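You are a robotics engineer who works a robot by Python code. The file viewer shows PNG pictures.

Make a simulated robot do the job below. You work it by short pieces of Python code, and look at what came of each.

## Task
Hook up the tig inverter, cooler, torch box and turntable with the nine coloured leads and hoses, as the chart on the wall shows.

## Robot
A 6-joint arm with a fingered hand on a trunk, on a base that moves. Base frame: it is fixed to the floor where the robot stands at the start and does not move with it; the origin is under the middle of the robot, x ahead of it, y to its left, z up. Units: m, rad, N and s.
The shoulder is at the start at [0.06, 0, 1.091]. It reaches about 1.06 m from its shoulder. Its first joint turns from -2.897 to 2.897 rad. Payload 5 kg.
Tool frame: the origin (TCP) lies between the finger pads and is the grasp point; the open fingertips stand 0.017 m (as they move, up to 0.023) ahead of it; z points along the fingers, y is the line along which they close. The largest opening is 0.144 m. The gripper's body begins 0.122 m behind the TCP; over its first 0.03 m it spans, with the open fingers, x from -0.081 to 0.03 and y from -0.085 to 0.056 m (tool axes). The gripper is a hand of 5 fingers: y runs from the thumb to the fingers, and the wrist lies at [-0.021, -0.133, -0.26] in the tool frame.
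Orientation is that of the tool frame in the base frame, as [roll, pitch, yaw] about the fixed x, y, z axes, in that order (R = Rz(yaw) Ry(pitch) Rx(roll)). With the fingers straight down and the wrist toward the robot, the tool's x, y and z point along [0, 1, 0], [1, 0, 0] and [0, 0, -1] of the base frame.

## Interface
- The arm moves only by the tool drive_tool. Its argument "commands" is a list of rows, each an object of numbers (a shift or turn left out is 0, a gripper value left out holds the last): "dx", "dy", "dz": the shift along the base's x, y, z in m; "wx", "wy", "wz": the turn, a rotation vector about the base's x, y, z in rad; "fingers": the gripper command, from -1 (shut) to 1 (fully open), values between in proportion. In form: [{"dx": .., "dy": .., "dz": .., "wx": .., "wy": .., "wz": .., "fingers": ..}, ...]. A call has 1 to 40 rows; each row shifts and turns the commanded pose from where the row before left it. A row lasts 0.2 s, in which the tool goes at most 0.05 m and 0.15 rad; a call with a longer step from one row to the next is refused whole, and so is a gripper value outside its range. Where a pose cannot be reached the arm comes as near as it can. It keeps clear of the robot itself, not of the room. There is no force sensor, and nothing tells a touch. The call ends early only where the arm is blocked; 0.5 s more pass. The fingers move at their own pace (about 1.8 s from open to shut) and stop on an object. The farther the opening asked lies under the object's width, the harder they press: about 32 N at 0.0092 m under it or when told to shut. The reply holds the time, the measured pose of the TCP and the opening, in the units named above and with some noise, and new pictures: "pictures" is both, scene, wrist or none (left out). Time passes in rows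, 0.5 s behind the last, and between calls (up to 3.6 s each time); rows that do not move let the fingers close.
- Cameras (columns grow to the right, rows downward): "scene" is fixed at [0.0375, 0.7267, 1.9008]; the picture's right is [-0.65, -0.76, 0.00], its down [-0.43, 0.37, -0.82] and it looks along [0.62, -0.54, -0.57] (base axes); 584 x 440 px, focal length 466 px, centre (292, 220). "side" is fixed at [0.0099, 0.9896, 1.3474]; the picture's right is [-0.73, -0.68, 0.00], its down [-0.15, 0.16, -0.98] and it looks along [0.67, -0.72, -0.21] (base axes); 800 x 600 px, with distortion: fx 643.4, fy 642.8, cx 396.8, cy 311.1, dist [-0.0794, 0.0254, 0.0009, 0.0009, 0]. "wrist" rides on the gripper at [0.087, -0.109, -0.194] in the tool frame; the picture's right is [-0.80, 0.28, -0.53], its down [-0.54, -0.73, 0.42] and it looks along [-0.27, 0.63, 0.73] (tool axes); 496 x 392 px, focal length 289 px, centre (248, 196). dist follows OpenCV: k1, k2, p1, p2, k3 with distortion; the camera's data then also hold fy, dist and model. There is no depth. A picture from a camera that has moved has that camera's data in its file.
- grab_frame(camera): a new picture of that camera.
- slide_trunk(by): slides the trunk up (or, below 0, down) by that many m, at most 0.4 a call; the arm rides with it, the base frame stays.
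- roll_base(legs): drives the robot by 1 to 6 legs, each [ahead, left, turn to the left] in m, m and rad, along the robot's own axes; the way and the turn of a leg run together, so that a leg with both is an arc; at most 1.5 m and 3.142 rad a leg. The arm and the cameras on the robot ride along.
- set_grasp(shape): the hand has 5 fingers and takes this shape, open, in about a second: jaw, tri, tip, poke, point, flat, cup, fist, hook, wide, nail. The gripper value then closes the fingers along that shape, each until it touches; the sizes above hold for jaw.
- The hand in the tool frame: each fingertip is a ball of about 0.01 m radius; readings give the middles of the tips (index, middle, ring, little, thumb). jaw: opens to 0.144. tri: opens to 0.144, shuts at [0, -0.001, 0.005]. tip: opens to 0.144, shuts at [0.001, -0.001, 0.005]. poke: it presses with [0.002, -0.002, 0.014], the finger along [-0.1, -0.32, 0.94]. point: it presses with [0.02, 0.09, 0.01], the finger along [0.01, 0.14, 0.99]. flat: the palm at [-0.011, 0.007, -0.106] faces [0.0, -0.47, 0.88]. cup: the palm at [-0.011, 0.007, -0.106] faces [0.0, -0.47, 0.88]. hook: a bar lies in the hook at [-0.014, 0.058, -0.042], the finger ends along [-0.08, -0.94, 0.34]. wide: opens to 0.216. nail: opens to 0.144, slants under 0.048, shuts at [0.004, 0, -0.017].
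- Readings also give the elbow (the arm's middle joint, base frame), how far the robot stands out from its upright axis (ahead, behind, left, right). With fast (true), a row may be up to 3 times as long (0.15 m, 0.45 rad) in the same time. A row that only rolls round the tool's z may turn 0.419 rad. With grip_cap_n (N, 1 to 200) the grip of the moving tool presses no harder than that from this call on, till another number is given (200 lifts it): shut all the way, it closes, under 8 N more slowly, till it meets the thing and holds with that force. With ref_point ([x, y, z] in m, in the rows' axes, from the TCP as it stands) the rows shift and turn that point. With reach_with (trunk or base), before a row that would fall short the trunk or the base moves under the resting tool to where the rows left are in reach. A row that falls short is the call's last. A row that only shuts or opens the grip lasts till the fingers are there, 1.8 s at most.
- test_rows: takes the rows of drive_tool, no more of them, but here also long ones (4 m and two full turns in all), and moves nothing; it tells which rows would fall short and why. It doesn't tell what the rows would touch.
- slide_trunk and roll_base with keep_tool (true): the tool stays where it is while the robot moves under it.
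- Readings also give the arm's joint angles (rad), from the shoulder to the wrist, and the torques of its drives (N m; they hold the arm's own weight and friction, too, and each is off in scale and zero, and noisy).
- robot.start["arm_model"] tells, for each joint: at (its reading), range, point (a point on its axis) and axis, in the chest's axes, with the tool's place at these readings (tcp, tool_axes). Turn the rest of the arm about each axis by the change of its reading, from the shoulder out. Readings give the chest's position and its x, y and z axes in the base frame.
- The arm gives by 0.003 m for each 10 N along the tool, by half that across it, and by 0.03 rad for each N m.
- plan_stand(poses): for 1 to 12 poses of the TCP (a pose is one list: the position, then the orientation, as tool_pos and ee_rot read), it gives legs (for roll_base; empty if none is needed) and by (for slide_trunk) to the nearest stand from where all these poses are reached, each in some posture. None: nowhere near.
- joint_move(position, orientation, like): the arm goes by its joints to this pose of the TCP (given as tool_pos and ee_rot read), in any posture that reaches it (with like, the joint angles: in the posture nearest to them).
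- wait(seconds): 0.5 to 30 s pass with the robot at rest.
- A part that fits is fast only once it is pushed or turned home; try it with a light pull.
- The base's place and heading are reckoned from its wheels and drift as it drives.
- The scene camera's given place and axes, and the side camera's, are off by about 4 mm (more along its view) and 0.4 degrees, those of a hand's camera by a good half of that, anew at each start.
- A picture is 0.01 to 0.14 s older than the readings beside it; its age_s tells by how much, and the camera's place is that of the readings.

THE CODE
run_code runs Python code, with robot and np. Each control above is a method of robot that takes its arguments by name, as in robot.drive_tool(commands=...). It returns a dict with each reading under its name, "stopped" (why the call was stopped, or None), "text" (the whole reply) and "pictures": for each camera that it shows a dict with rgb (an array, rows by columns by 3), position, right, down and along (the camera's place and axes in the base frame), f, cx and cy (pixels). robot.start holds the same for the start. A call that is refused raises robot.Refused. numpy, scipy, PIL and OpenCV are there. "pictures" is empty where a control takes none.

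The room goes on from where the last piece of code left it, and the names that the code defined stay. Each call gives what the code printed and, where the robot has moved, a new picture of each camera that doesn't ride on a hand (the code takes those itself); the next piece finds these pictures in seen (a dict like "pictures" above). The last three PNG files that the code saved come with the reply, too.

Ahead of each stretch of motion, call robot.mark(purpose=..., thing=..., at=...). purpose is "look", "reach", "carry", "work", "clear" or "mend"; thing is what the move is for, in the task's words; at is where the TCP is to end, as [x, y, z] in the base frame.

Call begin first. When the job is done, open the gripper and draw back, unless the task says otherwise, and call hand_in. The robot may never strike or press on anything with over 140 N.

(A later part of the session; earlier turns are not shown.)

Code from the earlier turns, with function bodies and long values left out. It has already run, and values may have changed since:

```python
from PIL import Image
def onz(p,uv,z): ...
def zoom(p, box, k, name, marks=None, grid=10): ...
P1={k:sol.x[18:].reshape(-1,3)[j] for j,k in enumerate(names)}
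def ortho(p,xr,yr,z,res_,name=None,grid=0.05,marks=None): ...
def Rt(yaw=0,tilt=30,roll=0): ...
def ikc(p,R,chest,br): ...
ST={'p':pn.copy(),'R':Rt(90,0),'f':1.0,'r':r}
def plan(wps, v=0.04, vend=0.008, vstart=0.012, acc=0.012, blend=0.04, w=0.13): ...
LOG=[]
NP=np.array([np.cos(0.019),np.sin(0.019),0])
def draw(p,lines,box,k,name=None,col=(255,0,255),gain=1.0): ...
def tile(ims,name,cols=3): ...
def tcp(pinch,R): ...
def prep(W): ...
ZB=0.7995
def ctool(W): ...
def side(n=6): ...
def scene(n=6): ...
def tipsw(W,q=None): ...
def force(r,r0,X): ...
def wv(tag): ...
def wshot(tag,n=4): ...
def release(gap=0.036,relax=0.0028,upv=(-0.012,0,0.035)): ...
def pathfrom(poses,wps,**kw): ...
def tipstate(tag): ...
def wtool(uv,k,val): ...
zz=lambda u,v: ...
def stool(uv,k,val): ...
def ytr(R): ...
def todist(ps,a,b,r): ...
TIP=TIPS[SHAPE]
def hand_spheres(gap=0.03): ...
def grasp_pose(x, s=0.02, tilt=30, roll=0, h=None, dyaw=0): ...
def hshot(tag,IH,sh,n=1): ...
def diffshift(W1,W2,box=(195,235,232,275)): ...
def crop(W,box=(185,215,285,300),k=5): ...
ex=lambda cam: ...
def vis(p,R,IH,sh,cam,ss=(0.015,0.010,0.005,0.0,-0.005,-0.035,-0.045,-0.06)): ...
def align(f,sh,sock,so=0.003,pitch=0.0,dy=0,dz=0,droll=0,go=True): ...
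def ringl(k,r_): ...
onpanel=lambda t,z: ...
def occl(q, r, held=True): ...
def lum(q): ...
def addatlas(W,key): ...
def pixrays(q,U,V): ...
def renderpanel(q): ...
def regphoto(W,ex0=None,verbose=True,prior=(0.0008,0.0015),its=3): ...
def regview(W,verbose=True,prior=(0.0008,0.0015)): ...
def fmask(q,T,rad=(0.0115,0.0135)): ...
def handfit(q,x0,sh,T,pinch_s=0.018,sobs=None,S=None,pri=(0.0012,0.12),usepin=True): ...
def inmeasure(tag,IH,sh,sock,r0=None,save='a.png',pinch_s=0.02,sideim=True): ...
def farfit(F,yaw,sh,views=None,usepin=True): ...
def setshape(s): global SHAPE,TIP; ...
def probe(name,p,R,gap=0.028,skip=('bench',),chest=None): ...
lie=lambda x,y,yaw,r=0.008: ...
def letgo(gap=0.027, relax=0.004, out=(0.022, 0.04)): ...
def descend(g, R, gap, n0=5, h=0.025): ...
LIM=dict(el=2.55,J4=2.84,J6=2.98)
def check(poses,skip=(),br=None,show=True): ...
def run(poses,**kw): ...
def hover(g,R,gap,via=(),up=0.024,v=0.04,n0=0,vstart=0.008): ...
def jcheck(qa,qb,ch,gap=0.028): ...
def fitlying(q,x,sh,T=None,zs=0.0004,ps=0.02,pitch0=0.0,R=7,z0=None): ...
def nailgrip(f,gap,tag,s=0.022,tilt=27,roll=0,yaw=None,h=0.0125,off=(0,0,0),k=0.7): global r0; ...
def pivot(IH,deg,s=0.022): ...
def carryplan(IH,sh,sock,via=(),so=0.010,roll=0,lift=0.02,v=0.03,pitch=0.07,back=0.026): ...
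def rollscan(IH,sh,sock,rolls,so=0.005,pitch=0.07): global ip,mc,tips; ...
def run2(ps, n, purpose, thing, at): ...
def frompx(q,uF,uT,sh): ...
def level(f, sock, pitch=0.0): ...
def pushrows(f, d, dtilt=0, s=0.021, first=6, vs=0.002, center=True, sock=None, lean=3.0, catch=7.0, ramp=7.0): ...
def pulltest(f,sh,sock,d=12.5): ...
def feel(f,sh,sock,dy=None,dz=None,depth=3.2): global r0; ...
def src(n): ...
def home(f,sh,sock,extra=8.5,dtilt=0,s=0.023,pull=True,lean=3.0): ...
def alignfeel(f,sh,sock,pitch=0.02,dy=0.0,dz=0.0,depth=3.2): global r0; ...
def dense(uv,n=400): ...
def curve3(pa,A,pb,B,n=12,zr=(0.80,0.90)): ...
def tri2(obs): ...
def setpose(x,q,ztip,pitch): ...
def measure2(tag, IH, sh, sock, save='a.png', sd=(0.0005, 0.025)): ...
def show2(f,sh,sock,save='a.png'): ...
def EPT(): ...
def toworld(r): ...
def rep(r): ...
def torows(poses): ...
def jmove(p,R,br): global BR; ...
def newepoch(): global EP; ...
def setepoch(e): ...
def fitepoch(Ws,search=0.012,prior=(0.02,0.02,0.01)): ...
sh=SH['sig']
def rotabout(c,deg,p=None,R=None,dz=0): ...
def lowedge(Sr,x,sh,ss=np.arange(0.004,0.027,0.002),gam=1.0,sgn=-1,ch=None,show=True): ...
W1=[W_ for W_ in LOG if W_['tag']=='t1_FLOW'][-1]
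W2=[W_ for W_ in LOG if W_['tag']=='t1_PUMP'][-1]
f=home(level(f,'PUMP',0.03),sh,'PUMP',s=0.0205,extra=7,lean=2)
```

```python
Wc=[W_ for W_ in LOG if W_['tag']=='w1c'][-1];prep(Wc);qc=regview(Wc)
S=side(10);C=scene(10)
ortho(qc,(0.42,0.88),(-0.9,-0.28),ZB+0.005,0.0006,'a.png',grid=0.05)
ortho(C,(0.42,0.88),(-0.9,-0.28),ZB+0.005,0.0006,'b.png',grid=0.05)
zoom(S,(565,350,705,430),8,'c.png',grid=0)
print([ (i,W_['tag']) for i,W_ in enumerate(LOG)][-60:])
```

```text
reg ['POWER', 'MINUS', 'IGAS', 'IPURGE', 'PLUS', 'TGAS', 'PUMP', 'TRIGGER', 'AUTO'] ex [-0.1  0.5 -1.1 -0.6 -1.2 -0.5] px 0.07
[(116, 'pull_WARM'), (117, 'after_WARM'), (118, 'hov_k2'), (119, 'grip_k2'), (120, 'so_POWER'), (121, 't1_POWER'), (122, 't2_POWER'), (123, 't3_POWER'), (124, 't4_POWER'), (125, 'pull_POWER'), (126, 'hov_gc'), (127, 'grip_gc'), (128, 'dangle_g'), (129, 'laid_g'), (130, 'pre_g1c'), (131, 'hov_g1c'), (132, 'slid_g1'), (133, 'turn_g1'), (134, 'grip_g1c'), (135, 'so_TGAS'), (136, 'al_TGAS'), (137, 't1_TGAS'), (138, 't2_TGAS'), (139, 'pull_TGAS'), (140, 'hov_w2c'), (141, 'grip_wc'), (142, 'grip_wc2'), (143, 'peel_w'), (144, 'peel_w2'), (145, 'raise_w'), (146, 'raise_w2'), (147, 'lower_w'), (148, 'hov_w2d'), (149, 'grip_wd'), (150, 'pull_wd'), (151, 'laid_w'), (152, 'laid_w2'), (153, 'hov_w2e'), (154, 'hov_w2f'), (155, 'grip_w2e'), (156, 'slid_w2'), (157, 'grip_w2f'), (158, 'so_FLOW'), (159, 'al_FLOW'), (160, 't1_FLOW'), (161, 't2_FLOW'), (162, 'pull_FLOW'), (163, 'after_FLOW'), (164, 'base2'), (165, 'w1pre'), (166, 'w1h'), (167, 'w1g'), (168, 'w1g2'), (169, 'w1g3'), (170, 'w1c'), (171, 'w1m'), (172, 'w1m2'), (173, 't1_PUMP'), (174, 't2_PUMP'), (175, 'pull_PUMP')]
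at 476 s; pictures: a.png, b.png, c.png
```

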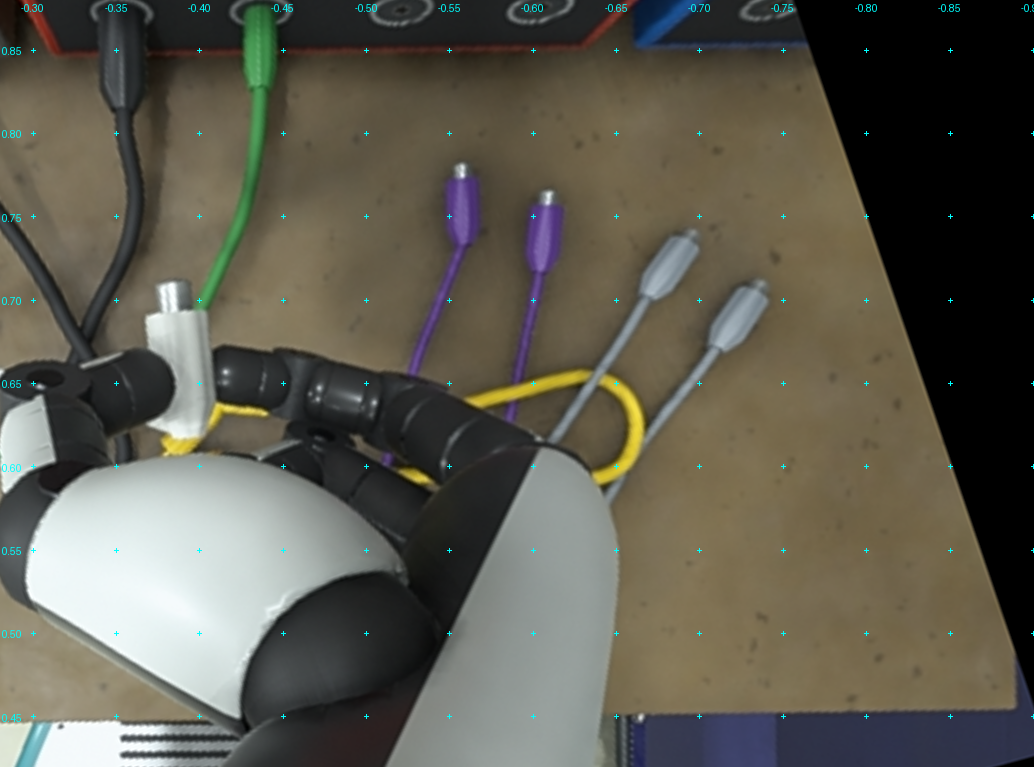

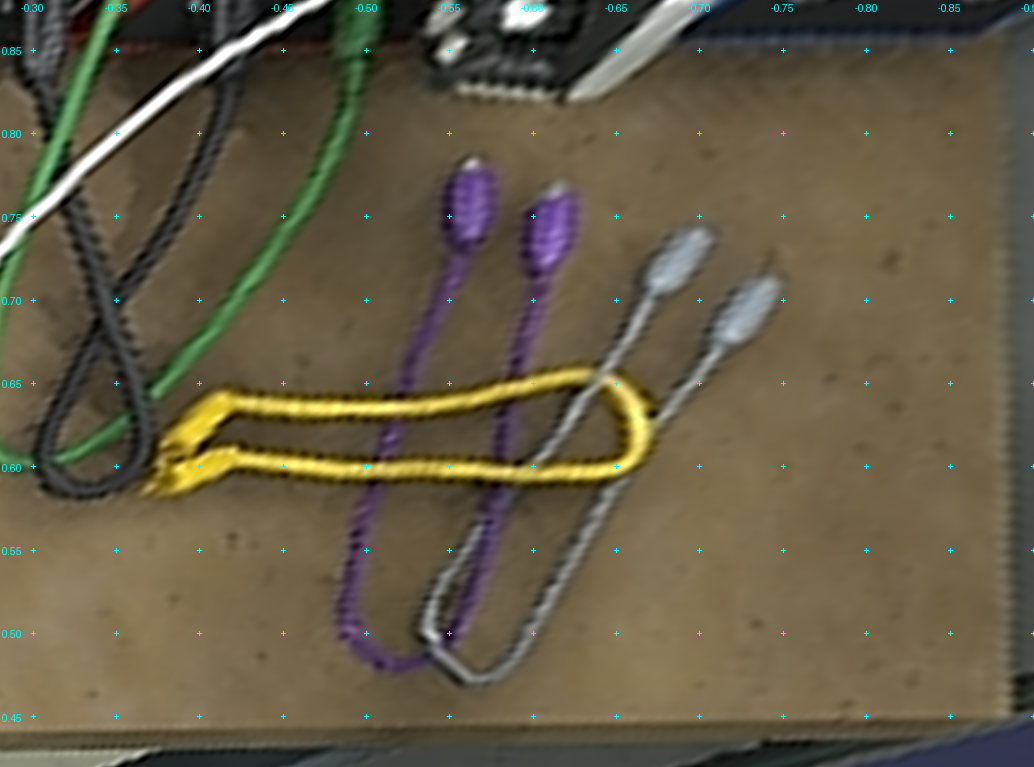

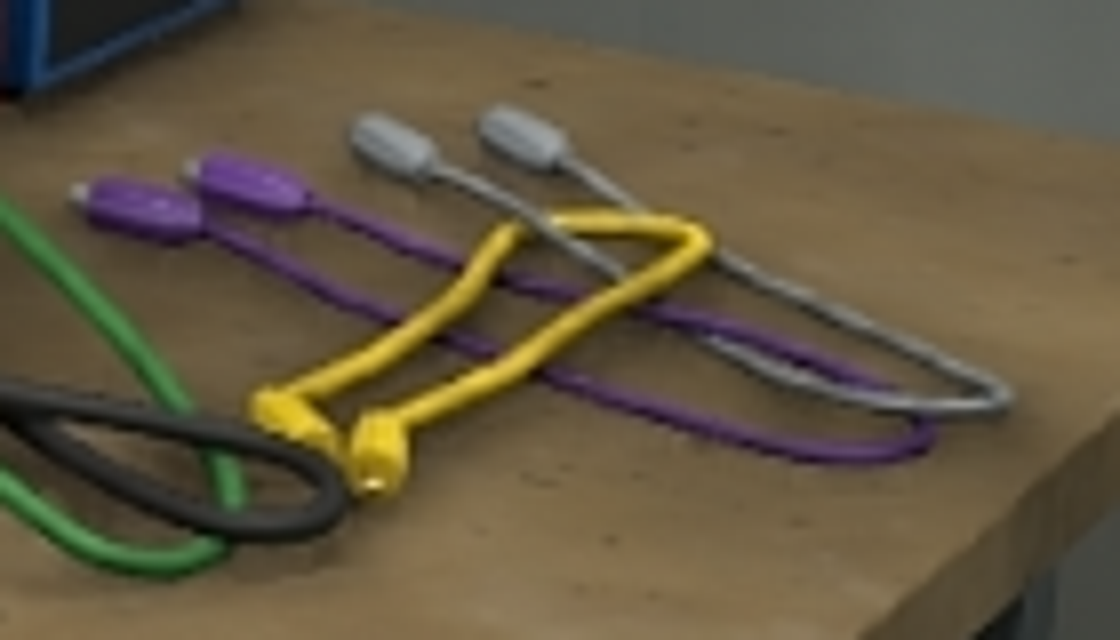

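```python
Wp=[W_ for W_ in LOG if W_['tag']=='w1pre'][-1];prep(Wp);qp=regview(Wp)
Wh=[W_ for W_ in LOG if W_['tag']=='w1h'][-1];qh=regview(Wh)
ims=[ortho(v,(0.54,0.70),(-0.56,-0.32),ZB+0.008,0.0004,None,grid=0.02) for v in(qp,qh,C,S)]
tile(ims,'a.png',2)
for W_ in LOG:
    if W_['tag'] in('hov_gc','grip_gc','dangle_g','laid_g','raise_w','raise_w2','grip_wd','pull_wd','laid_w'):print(W_['tag'],W_['cmd'][0].round(3),ytr(W_['cmd'][1]),W_['r']['finger_gap'])
for yaw in(70,90,110):
    R=Rt(yaw,18,0);probe('y2c',tcp([0.603,-0.437,ZB+0.0105],R),R)
for yaw in(-120,-90,-60,30,90):
    R=Rt(yaw,24,0);probe('strip',tcp([0.5,-0.25,ZB+0.0105],R),R)
print(LIM)
```

```text
reg ['SUPPLY', 'COLD', 'WARM', 'POWER', 'FLOW', 'SWITCH', 'TGAS'] ex [-0.1 -0.  -0.1  0.3 -0.3  0. ] px 0.09
reg ['RETURN', 'COLD', 'WARM', 'POWER', 'MINUS'] ex [-0.8  1.3 -0.7  0.3  1.6  0.7] px 0.06
hov_gc [ 0.598 -0.134  0.848] [100.  12.  12.] 0.0201
grip_gc [ 0.598 -0.132  0.818] [108.  12.   6.] 0.0
dangle_g [ 0.625 -0.245  0.895] [15. 12. 18.] 0.0
laid_g [ 0.553 -0.254  0.822] [-10.  12.   6.] 0.0
raise_w [0.405 0.045 1.255] [70. 28. 18.] 0.0003
raise_w2 [0.405 0.045 1.255] [70. 28. 18.] 0.0003
grip_wd [ 0.559 -0.083  0.794] [ 0. 18. -0.] 0.0002
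pull_wd [ 0.47 -0.13  0.87] [-20.  14.  10.] 0.0002
laid_w [ 0.535 -0.237  0.798] [-20.  14.   0.] 0.0002
y2c [ 0.603 -0.435  0.795] [70. 18.  0.] J1 0.08 el 2.44 J4 -1.05 J5 -0.18 J6 1.47 (0.1801, 'inv', 3) | J1 0.08 el 2.44 J4 2.00 J5 0.18 J6 -1.76 (0.1801, 'inv', 3)
y2c [ 0.602 -0.435  0.795] [90. 18.  0.] J1 0.16 el 2.33 J4 -1.59 J5 -0.50 J6 1.80 (0.174, 'inv', 3) | J1 0.16 el 2.33 J4 1.30 J5 0.50 J6 -1.60 (0.174, 'inv', 3)
y2c [ 0.601 -0.436  0.795] [110.  18.   0.] J1 0.28 el 2.17 J4 -1.79 J5 -0.80 J6 1.83 (0.1543, 'inv', 53) | J1 0.28 el 2.17 J4 0.94 J5 0.80 J6 -1.73 (0.1543, 'inv', 53)
strip [ 0.499 -0.253  0.795] [-120.   24.   -0.] J1 0.70 el 1.52 J4 -2.22 J5 -2.00 J6 1.61 (0.1079, 'tbox', 62) | J1 0.70 el 1.52 J4 -0.40 J5 2.00 J6 -2.86 (0.1079, 'tbox', 62)
strip [ 0.501 -0.253  0.795] [-90.  24.  -0.] J1 0.69 el 1.54 J4 -2.44 J5 -2.05 J6 1.34 (0.1506, 'tbox', 62) | J1 0.69 el 1.54 J4 -0.67 J5 2.05 J6 3.11 (0.1506, 'tbox', 62)
strip [ 0.503 -0.252  0.795] [-60.  24.  -0.] J1 0.60 el 1.69 J4 -2.76 J5 -1.91 J6 0.99 (0.2102, 'rod3', 62) | J1 0.60 el 1.69 J4 -0.86 J5 1.91 J6 2.90 (0.2102, 'rod3', 62)
strip [ 0.502 -0.247  0.795] [30. 24. -0.] J1 0.06 el 2.50 J4 2.23 J5 -0.95 J6 0.06 (0.3122, 'tbox', 3) | J1 0.06 el 2.50 J4 -1.42 J5 0.95 J6 2.70 (0.3122, 'tbox', 3)
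strip [ 0.499 -0.247  0.795] [90. 24.  0.] J1 -0.08 el 2.66 J4 -0.77 J5 -0.30 J6 1.33 (0.274, 'tbox', 3) | J1 -0.08 el 2.66 J4 2.22 J5 0.30 J6 -1.96 (0.274, 'tbox', 3)
{'el': 2.55, 'J4': 2.84, 'J6': 2.98}
at 476 s; pictures: a.png
```

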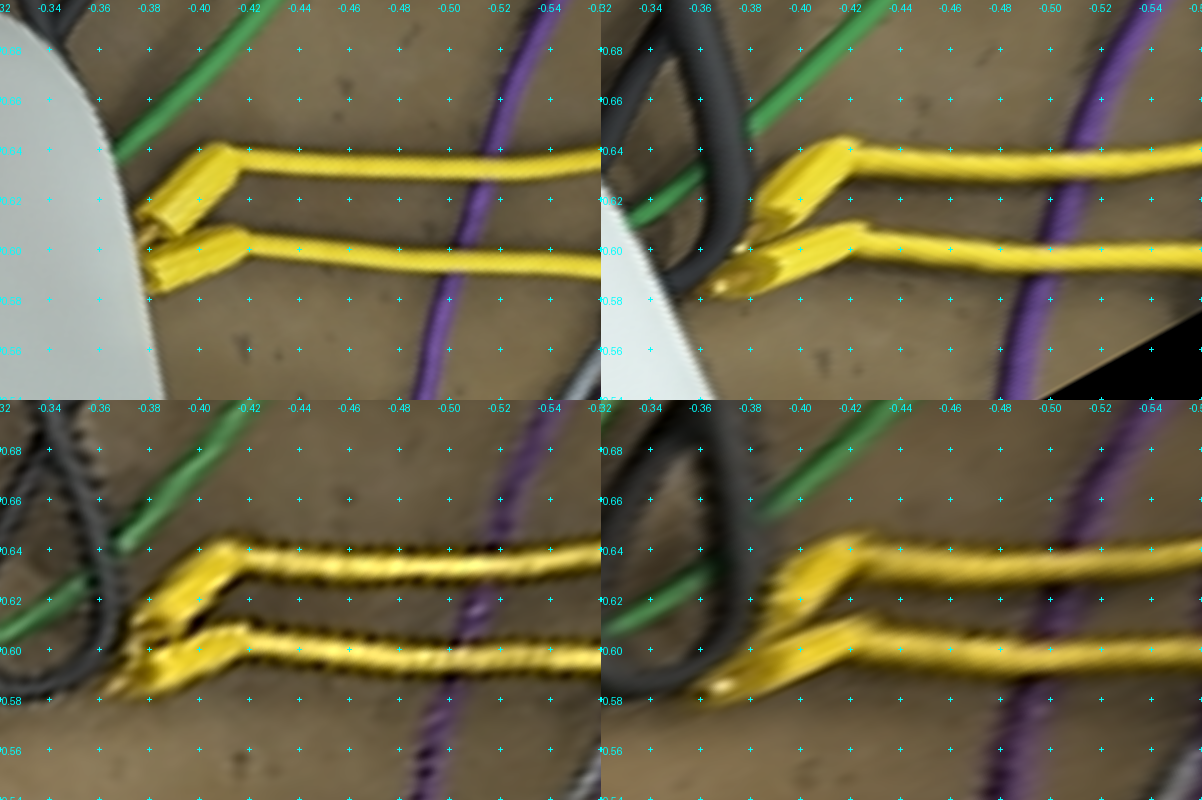

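```python
def pr(name,p,R,cz,br=1):
    ch=np.array(ST['r']['chest position']);o=[]
    for z in cz:
        ch[2]=z;q=ikc(p,R,ch,br)
        o.append('none'.ljust(36) if q is None else 'el %.2f J4 %5.2f J5 %.2f J6 %5.2f%s'%(q[3],q[4],q[5],q[6],' !' if (q[3]>2.55 or abs(q[4])>2.84 or abs(q[6])>2.98) else '  '))
    print(name.ljust(8),np.round(p,2),ytr(R),' | '.join(o))
cz=(1.15,0.996,0.88,0.78)
for yaw,ro in((35,0),(65,0),(65,12),(85,0),(85,12)):
    R=Rt(yaw,16,ro);pr('y2c',tcp([0.603,-0.437,ZB+0.0105],R),R,cz)
for yaw in(20,35,50):
    R=Rt(yaw,24,0);pr('y2',tcp([0.555,-0.435,ZB+0.0105],R),R,cz)
for y in(-0.3,-0.15):
  for yaw in(40,60,80):
    R=Rt(yaw,24,0);pr('strip',tcp([0.5,y,ZB+0.0105],R),R,cz)
for k,ro in(('IPURGE',20),('TPURGE',20),('SWITCH',10),('TRIGGER',30),('START',30)):
    R=Rt(0,26,ro);pr(k,tcp(P1[k]-NP*0.02,R),R,cz)
for p_ in([0.62,-0.82,1.42],[0.5,-0.2,1.48]):
  for t in(30,60,80):
    R=Rt(0,t,20);pr('high',tcp(p_,R),R,cz)
print(robot.start['arm_model']['joints'] if 'joints' in robot.start['arm_model'] else robot.start['arm_model'])
```

```text
y2c      [ 0.6  -0.44  0.79] [35. 16. -0.] el 2.37 J4 -2.33 J5 0.64 J6  3.14 ! | el 2.42 J4 -1.52 J5 0.53 J6  2.30   | el 2.32 J4 -1.05 J5 0.71 J6  1.64   | el 2.16 J4 -0.90 J5 0.95 J6  1.29  
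y2c      [ 0.6  -0.44  0.79] [65. 16.  0.] el 2.40 J4  2.97 J5 0.57 J6 -2.84 ! | el 2.45 J4  2.91 J5 0.07 J6 -2.52 ! | el 2.35 J4 -0.04 J5 0.33 J6  0.30   | el 2.19 J4 -0.14 J5 0.65 J6  0.24  
y2c      [ 0.6  -0.43  0.8 ] [65. 16. 12.] el 2.28 J4  2.57 J5 0.21 J6 -2.26   | el 2.29 J4  0.30 J5 0.29 J6 -0.01   | el 2.18 J4  0.01 J5 0.64 J6  0.12   | el 2.02 J4 -0.12 J5 0.94 J6  0.09  
y2c      [ 0.6  -0.44  0.79] [85. 16. -0.] el 2.32 J4  2.27 J5 0.57 J6 -2.58   | el 2.36 J4  1.42 J5 0.37 J6 -1.56   | el 2.27 J4  0.63 J5 0.54 J6 -0.81   | el 2.12 J4  0.31 J5 0.79 J6 -0.59  
y2c      [ 0.6  -0.44  0.8 ] [85. 16. 12.] el 2.19 J4  1.62 J5 0.33 J6 -1.75   | el 2.20 J4  0.61 J5 0.49 J6 -0.78   | el 2.10 J4  0.26 J5 0.78 J6 -0.53   | el 1.94 J4  0.08 J5 1.06 J6 -0.47  
y2       [ 0.56 -0.43  0.8 ] [20. 24. -0.] el 2.50 J4 -2.28 J5 0.82 J6 -2.83   | el 2.57 J4 -1.63 J5 0.71 J6  2.70 ! | el 2.47 J4 -1.22 J5 0.88 J6  2.08   | el 2.31 J4 -1.08 J5 1.10 J6  1.71  
y2       [ 0.56 -0.43  0.8 ] [35. 24. -0.] el 2.56 J4 -2.76 J5 0.84 J6 -2.76 ! | el 2.64 J4 -1.94 J5 0.46 J6  2.82 ! | el 2.54 J4 -1.08 J5 0.56 J6  1.82   | el 2.37 J4 -0.84 J5 0.82 J6  1.38  
y2       [ 0.56 -0.43  0.8 ] [50. 24.  0.] el 2.58 J4  3.07 J5 0.85 J6 -2.73 ! | el 2.65 J4 -2.72 J5 0.25 J6 -2.94 ! | el 2.55 J4 -0.49 J5 0.28 J6  1.08 ! | el 2.38 J4 -0.36 J5 0.62 J6  0.76  
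strip    [ 0.5 -0.3  0.8] [40. 24.  0.] el 2.59 J4 -2.36 J5 0.87 J6 -2.75 ! | el 2.67 J4 -1.63 J5 0.72 J6  2.72 ! | el 2.57 J4 -1.20 J5 0.90 J6  2.05 ! | el 2.39 J4 -1.08 J5 1.14 J6  1.68  
strip    [ 0.5 -0.3  0.8] [60. 24.  0.] el 2.66 J4 -2.99 J5 0.93 J6 -2.72 ! | el 2.75 J4 -2.14 J5 0.37 J6  2.93 ! | el 2.64 J4 -0.89 J5 0.48 J6  1.56 ! | el 2.45 J4 -0.67 J5 0.77 J6  1.14  
strip    [ 0.5 -0.3  0.8] [80. 24.  0.] el 2.64 J4  2.71 J5 0.91 J6 -2.75 ! | el 2.73 J4  2.46 J5 0.26 J6 -2.11 ! | el 2.62 J4  0.40 J5 0.33 J6 -0.05 ! | el 2.44 J4  0.07 J5 0.67 J6  0.12  
strip    [ 0.5  -0.15  0.8 ] [40. 24.  0.] el 2.29 J4 -1.78 J5 0.85 J6 -3.06 ! | el 2.35 J4 -1.41 J5 0.95 J6  2.65   | el 2.28 J4 -1.24 J5 1.15 J6  2.23   | el 2.13 J4 -1.20 J5 1.36 J6  1.92  
strip    [ 0.5  -0.15  0.8 ] [60. 24.  0.] el 2.43 J4 -2.35 J5 0.78 J6 -2.87   | el 2.50 J4 -1.68 J5 0.64 J6  2.69   | el 2.41 J4 -1.21 J5 0.77 J6  2.04   | el 2.25 J4 -1.04 J5 0.99 J6  1.66  
strip    [ 0.5  -0.15  0.8 ] [80. 24.  0.] el 2.49 J4 -2.98 J5 0.77 J6 -2.75 ! | el 2.56 J4 -2.26 J5 0.32 J6  3.00 ! | el 2.47 J4 -0.89 J5 0.36 J6  1.56   | el 2.31 J4 -0.60 J5 0.64 J6  1.09  
IPURGE   [ 0.83 -0.5   0.85] [-0. 26. 20.] el 1.60 J4 -0.87 J5 0.55 J6  2.21   | el 1.57 J4 -0.70 J5 0.81 J6  1.86   | el 1.43 J4 -0.68 J5 1.08 J6  1.64   | el 1.23 J4 -0.72 J5 1.34 J6  1.46  
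TPURGE   [ 0.83 -0.8   0.85] [-0. 26. 20.] el 1.19 J4 -0.39 J5 0.56 J6  1.34   | el 1.15 J4 -0.39 J5 0.84 J6  1.17   | el 0.98 J4 -0.44 J5 1.12 J6  1.04   | el 0.66 J4 -0.54 J5 1.46 J6  0.88  
SWITCH   [ 0.83 -0.15  0.92] [-0. 26. 10.] el 1.13 J4 -1.07 J5 1.33 J6  2.28   | el 1.00 J4 -1.12 J5 1.60 J6  1.99   | el 0.70 J4 -1.24 J5 1.92 J6  1.68   | none                                
TRIGGER  [ 0.83 -0.46  0.92] [-0. 26. 30.] el 1.60 J4 -0.44 J5 0.63 J6  1.82   | el 1.48 J4 -0.45 J5 0.98 J6  1.61   | el 1.27 J4 -0.52 J5 1.29 J6  1.46   | el 0.97 J4 -0.63 J5 1.62 J6  1.29  
START    [ 0.83 -0.75  0.92] [-0. 26. 30.] el 1.22 J4 -0.16 J5 0.77 J6  1.10   | el 1.07 J4 -0.27 J5 1.11 J6  1.02   | el 0.78 J4 -0.40 J5 1.47 J6  0.90   | none                                
high     [ 0.62 -0.81  1.41] [ 0. 30. 20.] el 1.00 J4 -0.46 J5 1.62 J6  0.61   | none                                 | none                                 | none                                
high     [ 0.63 -0.82  1.41] [-0. 60. 20.] el 1.62 J4  0.11 J5 0.82 J6  0.94   | el 1.05 J4 -0.13 J5 1.30 J6  0.94   | none                                 | none                                
high     [ 0.63 -0.82  1.42] [-0. 80. 20.] el 1.91 J4  0.71 J5 0.33 J6  0.82   | el 1.48 J4  0.18 J5 0.71 J6  1.20   | el 0.97 J4 -0.04 J5 1.09 J6  1.23   | none                                
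high     [ 0.5  -0.19  1.47] [ 0. 30. 20.] el 1.18 J4 -1.57 J5 2.50 J6  1.47   | none                                 | none                                 | none                                
high     [ 0.51 -0.2   1.47] [-0. 60. 20.] el 1.59 J4 -1.72 J5 2.17 J6  2.26   | el 0.91 J4 -2.14 J5 2.59 J6  1.57   | none                                 | none                                
high     [ 0.51 -0.2   1.48] [-0. 80. 20.] el 1.78 J4 -1.98 J5 2.17 J6  2.63   | el 1.26 J4 -2.20 J5 2.37 J6  2.12   | el 0.45 J4 -2.49 J5 2.54 J6  1.52   | none                                
{'at': [0.75171, -0.39881, 0.0, 1.92405, 0.07924, 1.36572, -1.22732], 'range': [[-2.86234, 2.86234], [-1.46608, 2.05949], [0.0, 0.0], [0.03491, 2.56563], [-2.86234, 2.86234], [-2.86234, 2.86234], [-3.00197, 3.00197]], 'point': [[0.0599, -0.0001, -0.1714], [0.0599, -0.0001, 0.0002], [0.0298, 0.028, 0.098], [-0.0142, 0.0691, 0.3414], [0.0803, -0.0193, 0.3865], [0.2839, -0.2096, 0.3992], [0.3261, -0.2096, 0.3433]], 'axis': [[0.0001, 0.0001, -1.0], [0.6829, 0.7305, 0.0001], [0.0, 0.0, 0.0], [0.6829, 0.7305, 0.0001], [0.7298, -0.6822, 0.0457], [0.9522, 0.2915, 0.0914], [0.602, 0.0, -0.7985]], 'slides': [False, False, False, False, False, False, False], 'tcp': [0.4173, -0.1883, 0.1391], 'tool_axes': [[0.0001, 1.0, 0.0001], [1.0, -0.0001, 0.0002], [0.0002, 0.0001, -1.0]]}
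at 476 s; pictures: none, as the robot has not moved
```

```python
Ry=Rt(85,16,0);cy=np.array([0.6015,-0.438,ZB+0.0105])
th=np.array([0.002,-0.024,-0.0144])
def cordpose(c,R,h=0.0105):
    p=tcp(c,R);p[2]=ZB+h-(R@th)[2];return p
gy=cordpose(cy,Ry);print(gy)
ps,a,b=letgo(gap=0.027,relax=0.002)
top=gy+[0,-0.004,0.19+0.032]
ps=pathfrom(ps,[a,b,(np.array([0.72,-0.41,1.01]),Rt(25,22,24),0.022),(top,Ry,0.016)],v=0.035,vstart=0.006,vend=0.012)
check(ps);print(len(ps))
for p_,R_,f_ in ps[::3]:print(p_.round(3),ytr(R_),round(f_,2))
```

```text
[ 0.6006 -0.4367  0.7956]
rows 19 clear (0.0109, 'inv', 8, 1) J4 -0.48..0.30 J5 0.78..1.08 J6 -0.60..1.78 elbow 1.48..2.10 maxstep 0.23
19
[ 0.827 -0.365  0.923] [-1.3 25.6 32.8] -1.0
[ 0.812 -0.373  0.937] [-1.3 25.6 32.8] -0.62
[ 0.762 -0.394  0.975] [ 8.9 24.7 29.3] -0.65
[ 0.713 -0.412  1.009] [28.7 22.4 22.5] -0.7
[ 0.673 -0.422  1.013] [49.2 22.8 13.8] -0.73
[ 0.632 -0.433  1.016] [69.1 20.   5.6] -0.76
[ 0.601 -0.441  1.018] [85. 16. -0.] -0.78
at 476 s; pictures: none, as the robot has not moved
```

```python
robot.mark(purpose='clear',thing='white lead plug in INVERTER PUMP',at=[round(float(v),3) for v in ps[4][0]])
r=run2(ps,5,'reach','yellow hose, just behind its near plug',gy)
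def trunk(by):
    r=robot.slide_trunk(by=float(by));ST['p']=ST['p']+[0,0,by];rep(r);print('chest',r['chest position'],r['joint angles']);return r
r=trunk(-0.19)
W=wshot('hov_yc');prep(W);q=regview(W);T=tipsw(W,q);print('arm err',((ctool(q)[0]-ST['p'])*1e3).round(1),T)
ortho(q,(0.54,0.70),(-0.56,-0.32),ZB+0.008,0.0003,'a.png',grid=0.02);Image.fromarray(W['rgb']).resize((992,784),Image.BICUBIC).save('b.png')
```

```text
t 478.0 pos [0.8003, -0.3799, 0.9471] err mm [ 2.7 -0.   0.2] rot err [-0.     0.    -0.002] gap 0.0281 stopped None
t 481.4 pos [0.5997, -0.4414, 1.019] err mm [-0.9 -0.7  1.4] rot err [ 0.001 -0.002 -0.002] gap 0.0174 stopped None
t 484.3 pos [0.5995, -0.4403, 0.829] err mm [-1.1  0.4  1.4] rot err [ 0.001 -0.002 -0.002] gap 0.0174 stopped None
chest [0.0474, -0.4281, 0.8077] [0.267, -0.223, 0.0, 2.103, 0.304, 0.819, -0.593]
reg ['MINUS', 'IGAS', 'IPURGE', 'PLUS', 'EARTH', 'TRIGGER', 'AUTO'] ex [-1.   0.7 -0.5 -0.5  1.2 -3.7] px 0.16
arm err [-1.9  0.4  1.8] [[ 0.618  -0.4425  0.8453]
 [ 0.5803 -0.44    0.8476]]
at 484 s; pictures: scene, side, a.png, b.png
```

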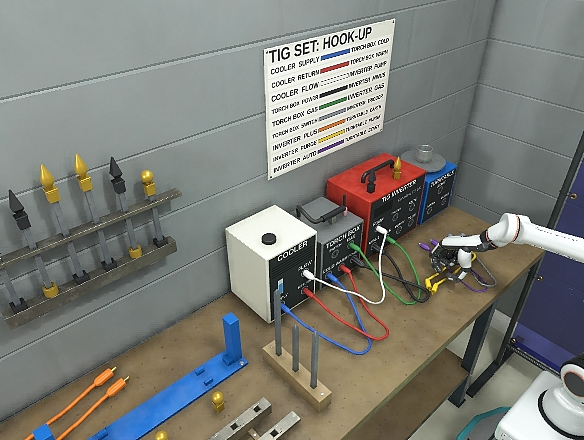

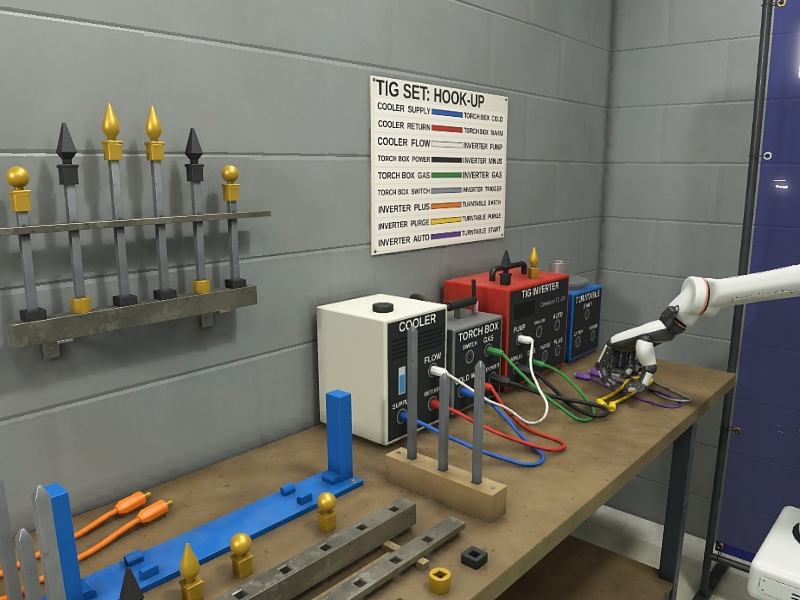

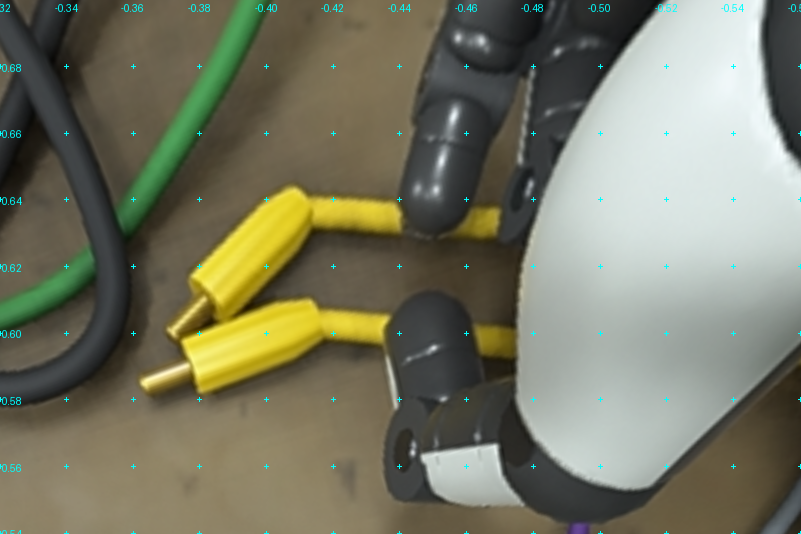

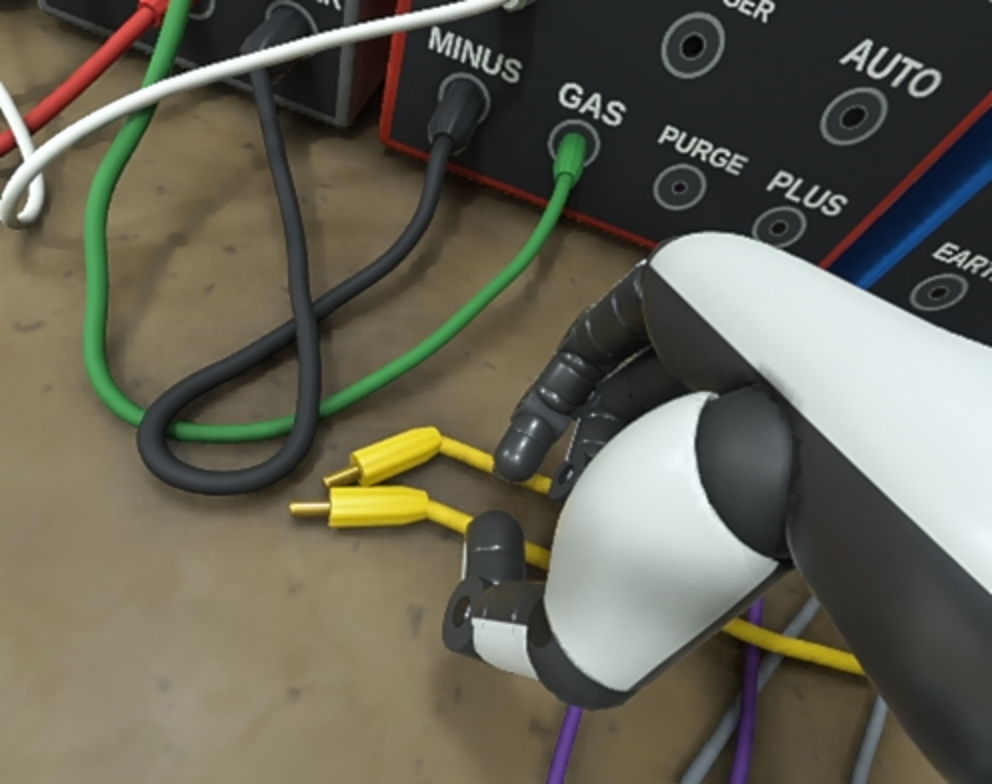

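```python
zoom(W,(340,285,460,392),8,'a.png',grid=0)
print(onz(q,(376,318),ZB+0.008),onz(q,(392,324),ZB+0.008),onz(q,(374,345),ZB+0.006))
zoom(Wp,(385,0,496,130),8,'b.png',grid=0);zoom(Wh,(390,40,496,145),8,'c.png',grid=0)
```

```text
[ 0.5927 -0.5756  0.8075] [ 0.5919 -0.5921  0.8075] [ 0.5694 -0.573   0.8055]
at 484 s; pictures: a.png, b.png, c.png
```

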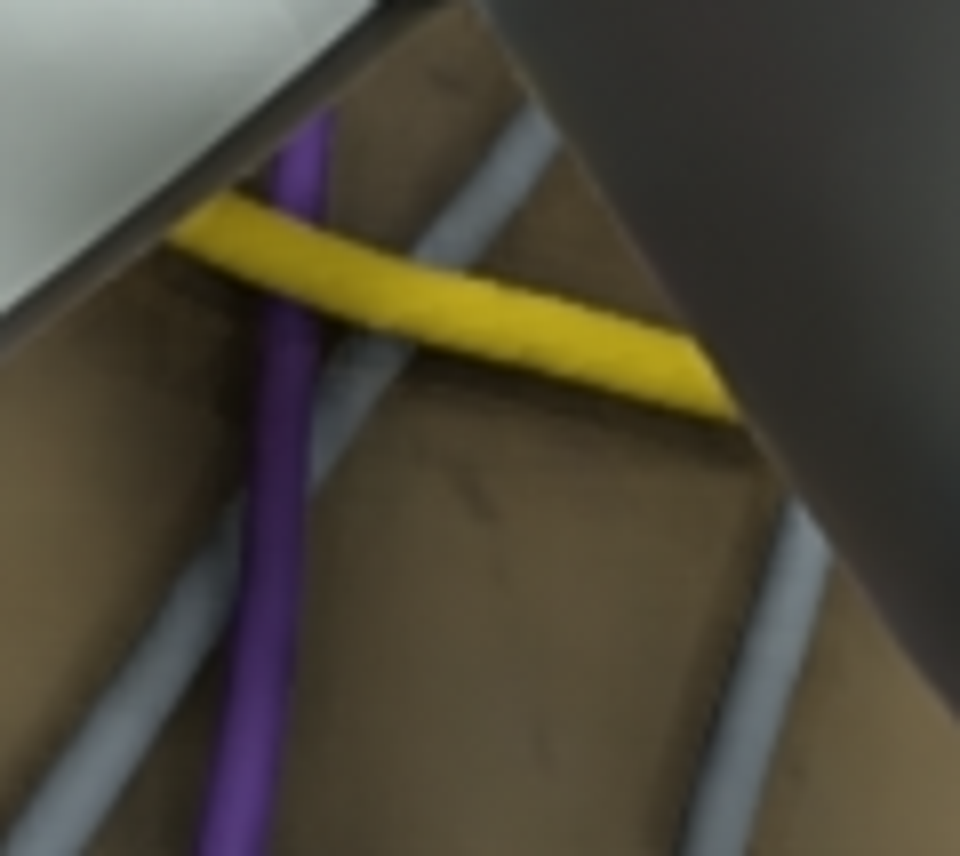

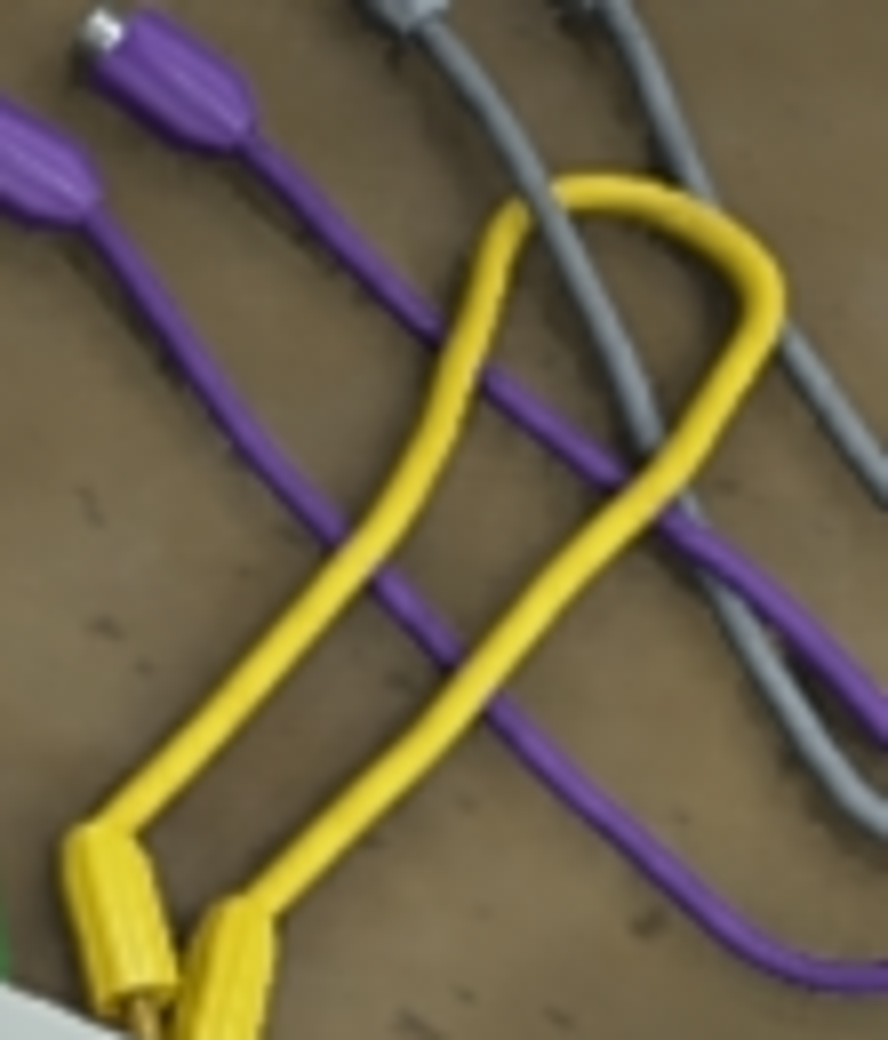

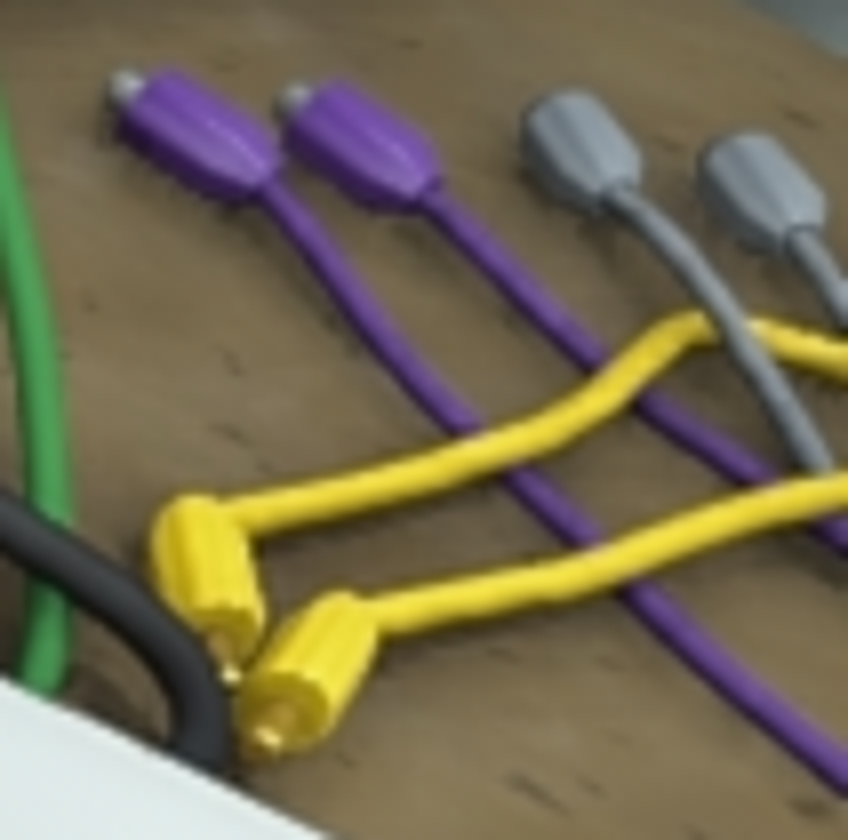

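```python
err=ctool(q)[0]-ST['p']
gy=cordpose(np.array([0.6025,-0.433,0]),Ry)-0.7*err
ps=plan([(gy+[0,0,0.012],Ry,None),(gy,Ry,None,0.005)],v=0.012,vstart=0.006,vend=0.003)
ps+=[(gy,Ry,-1.0)]
check(ps,skip=('bench',));r0=ST['r']
r=run(ps,grip_cap_n=7)
W=wshot('grip_yc');prep(W);q=regview(W);T=tipsw(W,q);print('arm err',((ctool(q)[0]-ST['p'])*1e3).round(1),T,(T[:,2]-ZB)*1e3,force(r,r0,ST['p'])[0])
draw(W,[],(130,170,330,330),5,'a.png',gain=1.3)
```

```text
rows 6 clear (0.1769, 'inv', 3, 3) J4 0.32..0.38 J5 0.71..0.78 J6 -0.61..-0.59 elbow 2.12..2.16 maxstep 0.03
t 486.6 pos [0.6031, -0.433, 0.7973] err mm [ 0.1 -1.   3. ] rot err [ 0.    -0.004 -0.005] gap 0.0012 stopped None
reg ['MINUS', 'IGAS', 'IPURGE', 'PLUS', 'AUTO'] ex [-0.1 -0.5  0.1  1.6  0.1 -1.9] px 0.06
arm err [-0.4 -1.5  3.1] [[ 0.6154 -0.4349  0.8138]
 [ 0.5906 -0.4347  0.8143]] [14.2819 14.7709] [ 0.7 -0.   2.7]
at 487 s; pictures: scene, side, a.png
```

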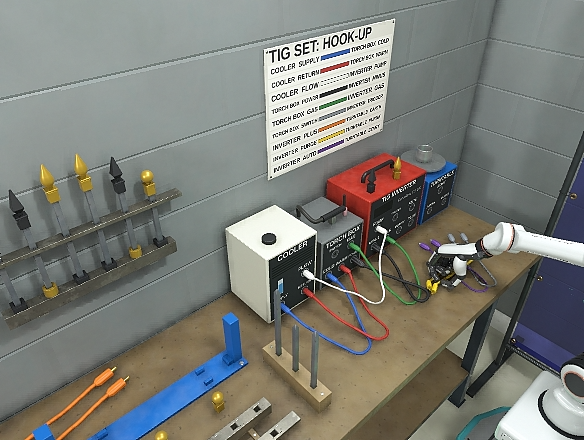

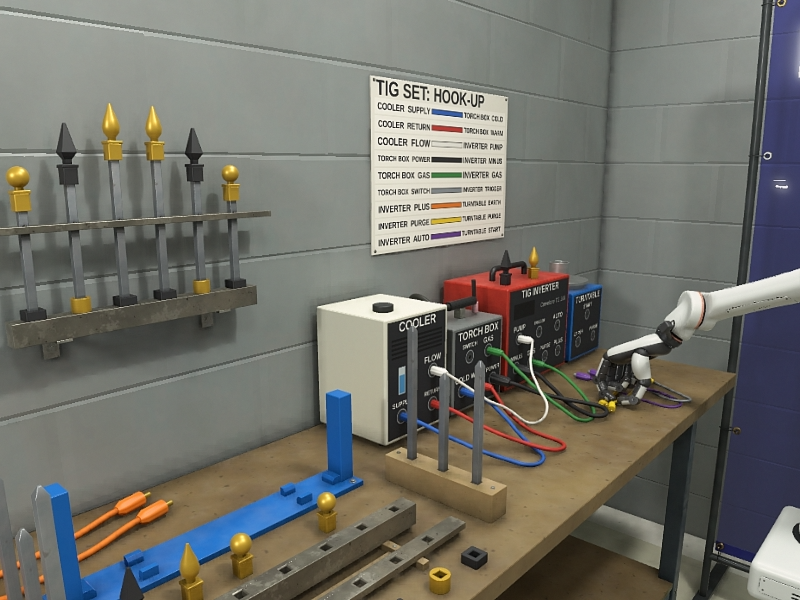

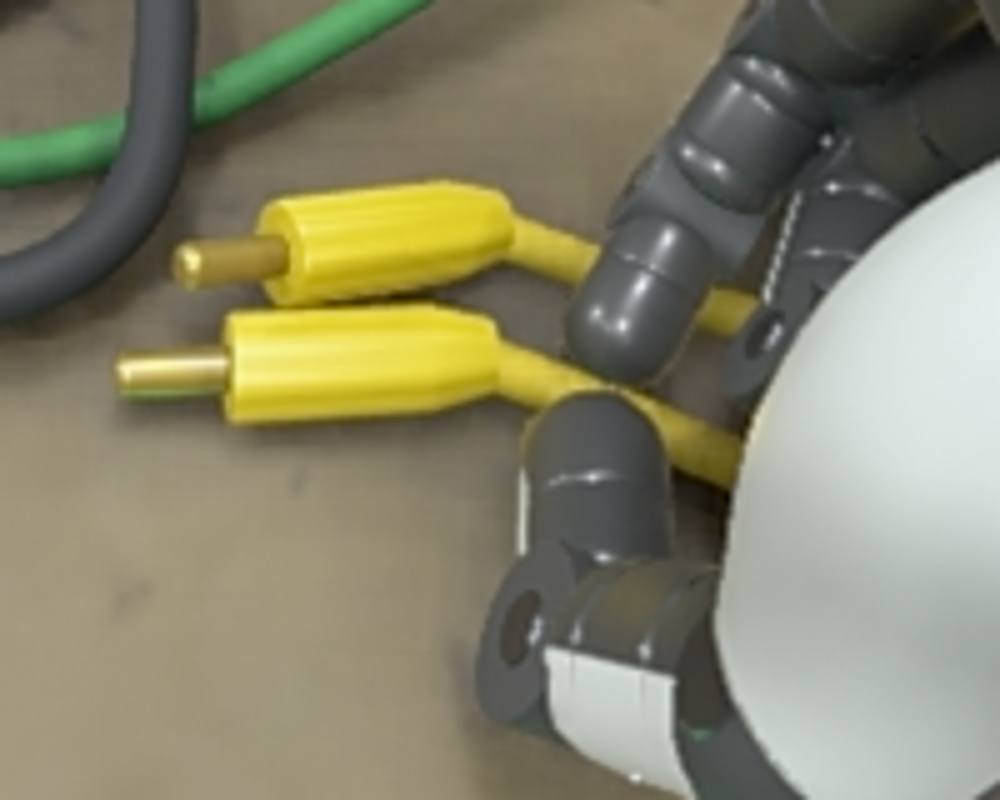

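```python
g1=gy+[-0.066,-0.024,-0.0005]
ps=plan([(gy+[-0.004,-0.001,-0.001],Ry,None),(g1,Rt(93,14,0),None)],v=0.012,vstart=0.004,vend=0.004)
check(ps,skip=('bench',))
robot.mark(purpose='carry',thing='yellow hose end, drawn clear of its twin',at=[round(float(v),3) for v in g1])
r=run(ps)
W=wshot('drag_yc');prep(W);q=regview(W);T=tipsw(W,q);print('arm err',((ctool(q)[0]-ST['p'])*1e3).round(1),T,(T[:,2]-ZB)*1e3)
ortho(q,(0.46,0.70),(-0.60,-0.30),ZB+0.008,0.0003,'a.png',grid=0.02)
```

```text
rows 7 clear (0.185, 'inv', 3, 0) J4 0.39..0.43 J5 0.72..0.89 J6 -0.97..-0.64 elbow 2.18..2.26 maxstep 0.06
t 488.4 pos [0.538, -0.4574, 0.7983] err mm [ 1.  -1.4  4.5] rot err [ 0.    -0.012 -0.001] gap 0.0013 stopped None
reg ['IGAS', 'IPURGE', 'PLUS', 'AUTO'] ex [-0.6 -0.4 -0.3  1.   0.8 -1.9] px 0.06
arm err [ 0.3 -1.2  2.9] [[ 0.5491 -0.4557  0.8124]
 [ 0.5246 -0.4589  0.8142]] [12.8811 14.6865]
at 489 s; pictures: scene, side, a.png
```

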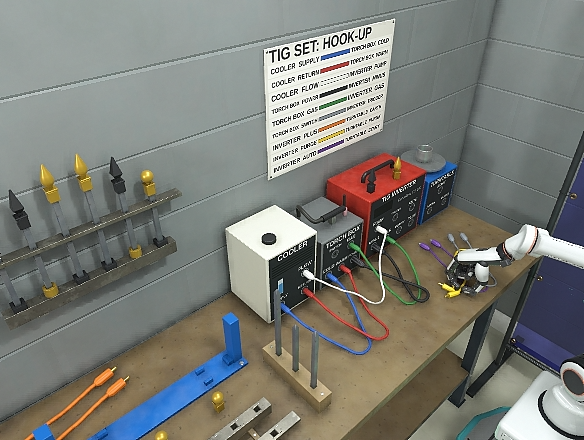

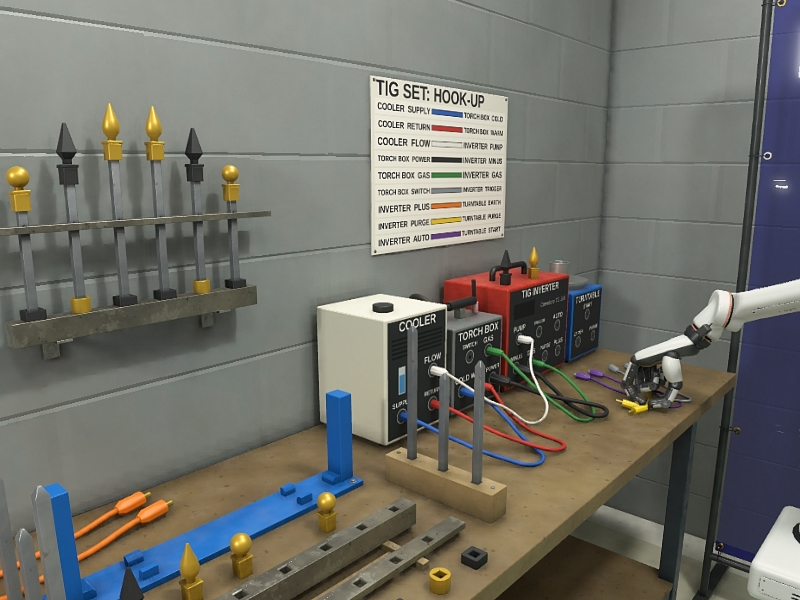

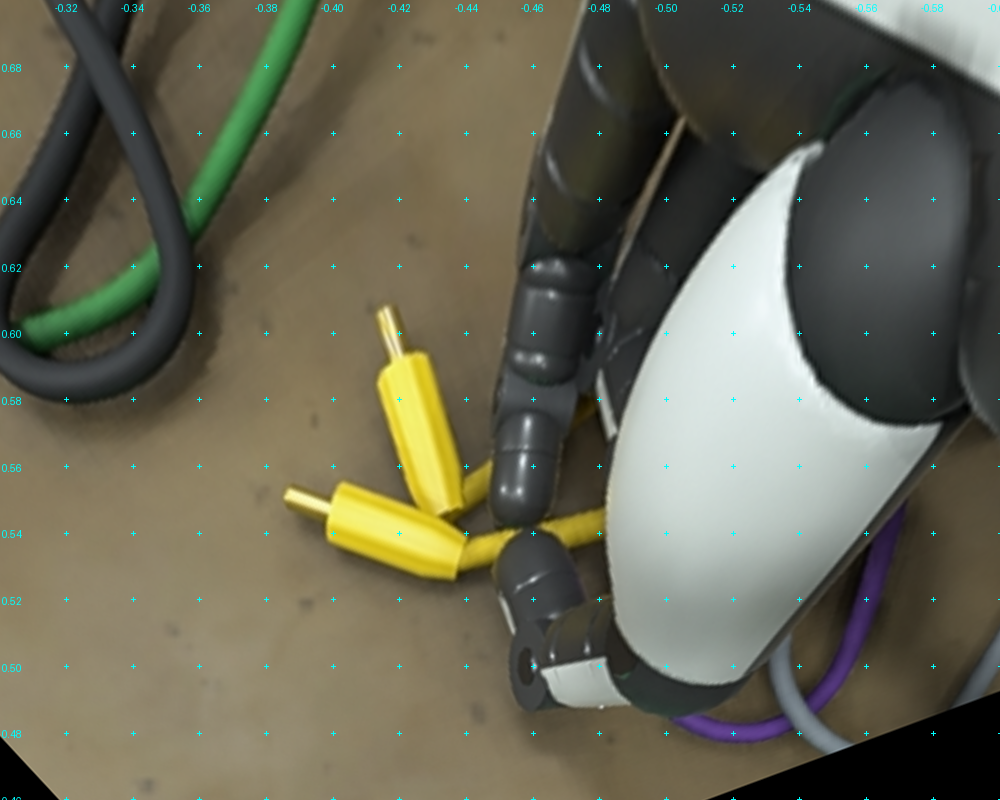

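```python
c=ST['p']+ST['R']@TIP;R1=Rt(93,2,-2)
p1=c-R1@TIP+[0,0,0.001]
ps=plan([(p1,R1,None)],v=0.01,w=0.08)
check(ps,skip=('bench',))
robot.mark(purpose='mend',thing='yellow hose (knuckles lifted off the far strand)',at=[round(float(v),3) for v in p1])
r=run(ps)
W=wshot('drag_yc2');prep(W);q=regview(W);T=tipsw(W,q);print('arm err',((ctool(q)[0]-ST['p'])*1e3).round(1),T,(T[:,2]-ZB)*1e3)
ortho(q,(0.46,0.70),(-0.60,-0.30),ZB+0.008,0.0003,'a.png',grid=0.02);S=side();zoom(S,(590,340,710,430),8,'b.png',grid=0)
```

```text
rows 3 clear (0.241, 'inv', 35, 0) J4 0.18..0.36 J5 0.71..0.83 J6 -0.89..-0.69 elbow 2.28..2.31 maxstep 0.11
t 489.6 pos [0.538, -0.459, 0.7982] err mm [0.3 0.1 3.2] rot err [ 0.003 -0.001 -0.001] gap 0.0014 stopped None
reg ['IGAS', 'IPURGE', 'PLUS', 'TRIGGER', 'AUTO'] ex [-0.2  1.2 -0.4 -0.3  1.   0.7] px 0.05
arm err [-1.5 -1.   2.8] [[ 0.5474 -0.4555  0.8133]
 [ 0.5233 -0.4582  0.8149]] [13.7922 15.424 ]
at 490 s; pictures: scene, side, a.png, b.png
```

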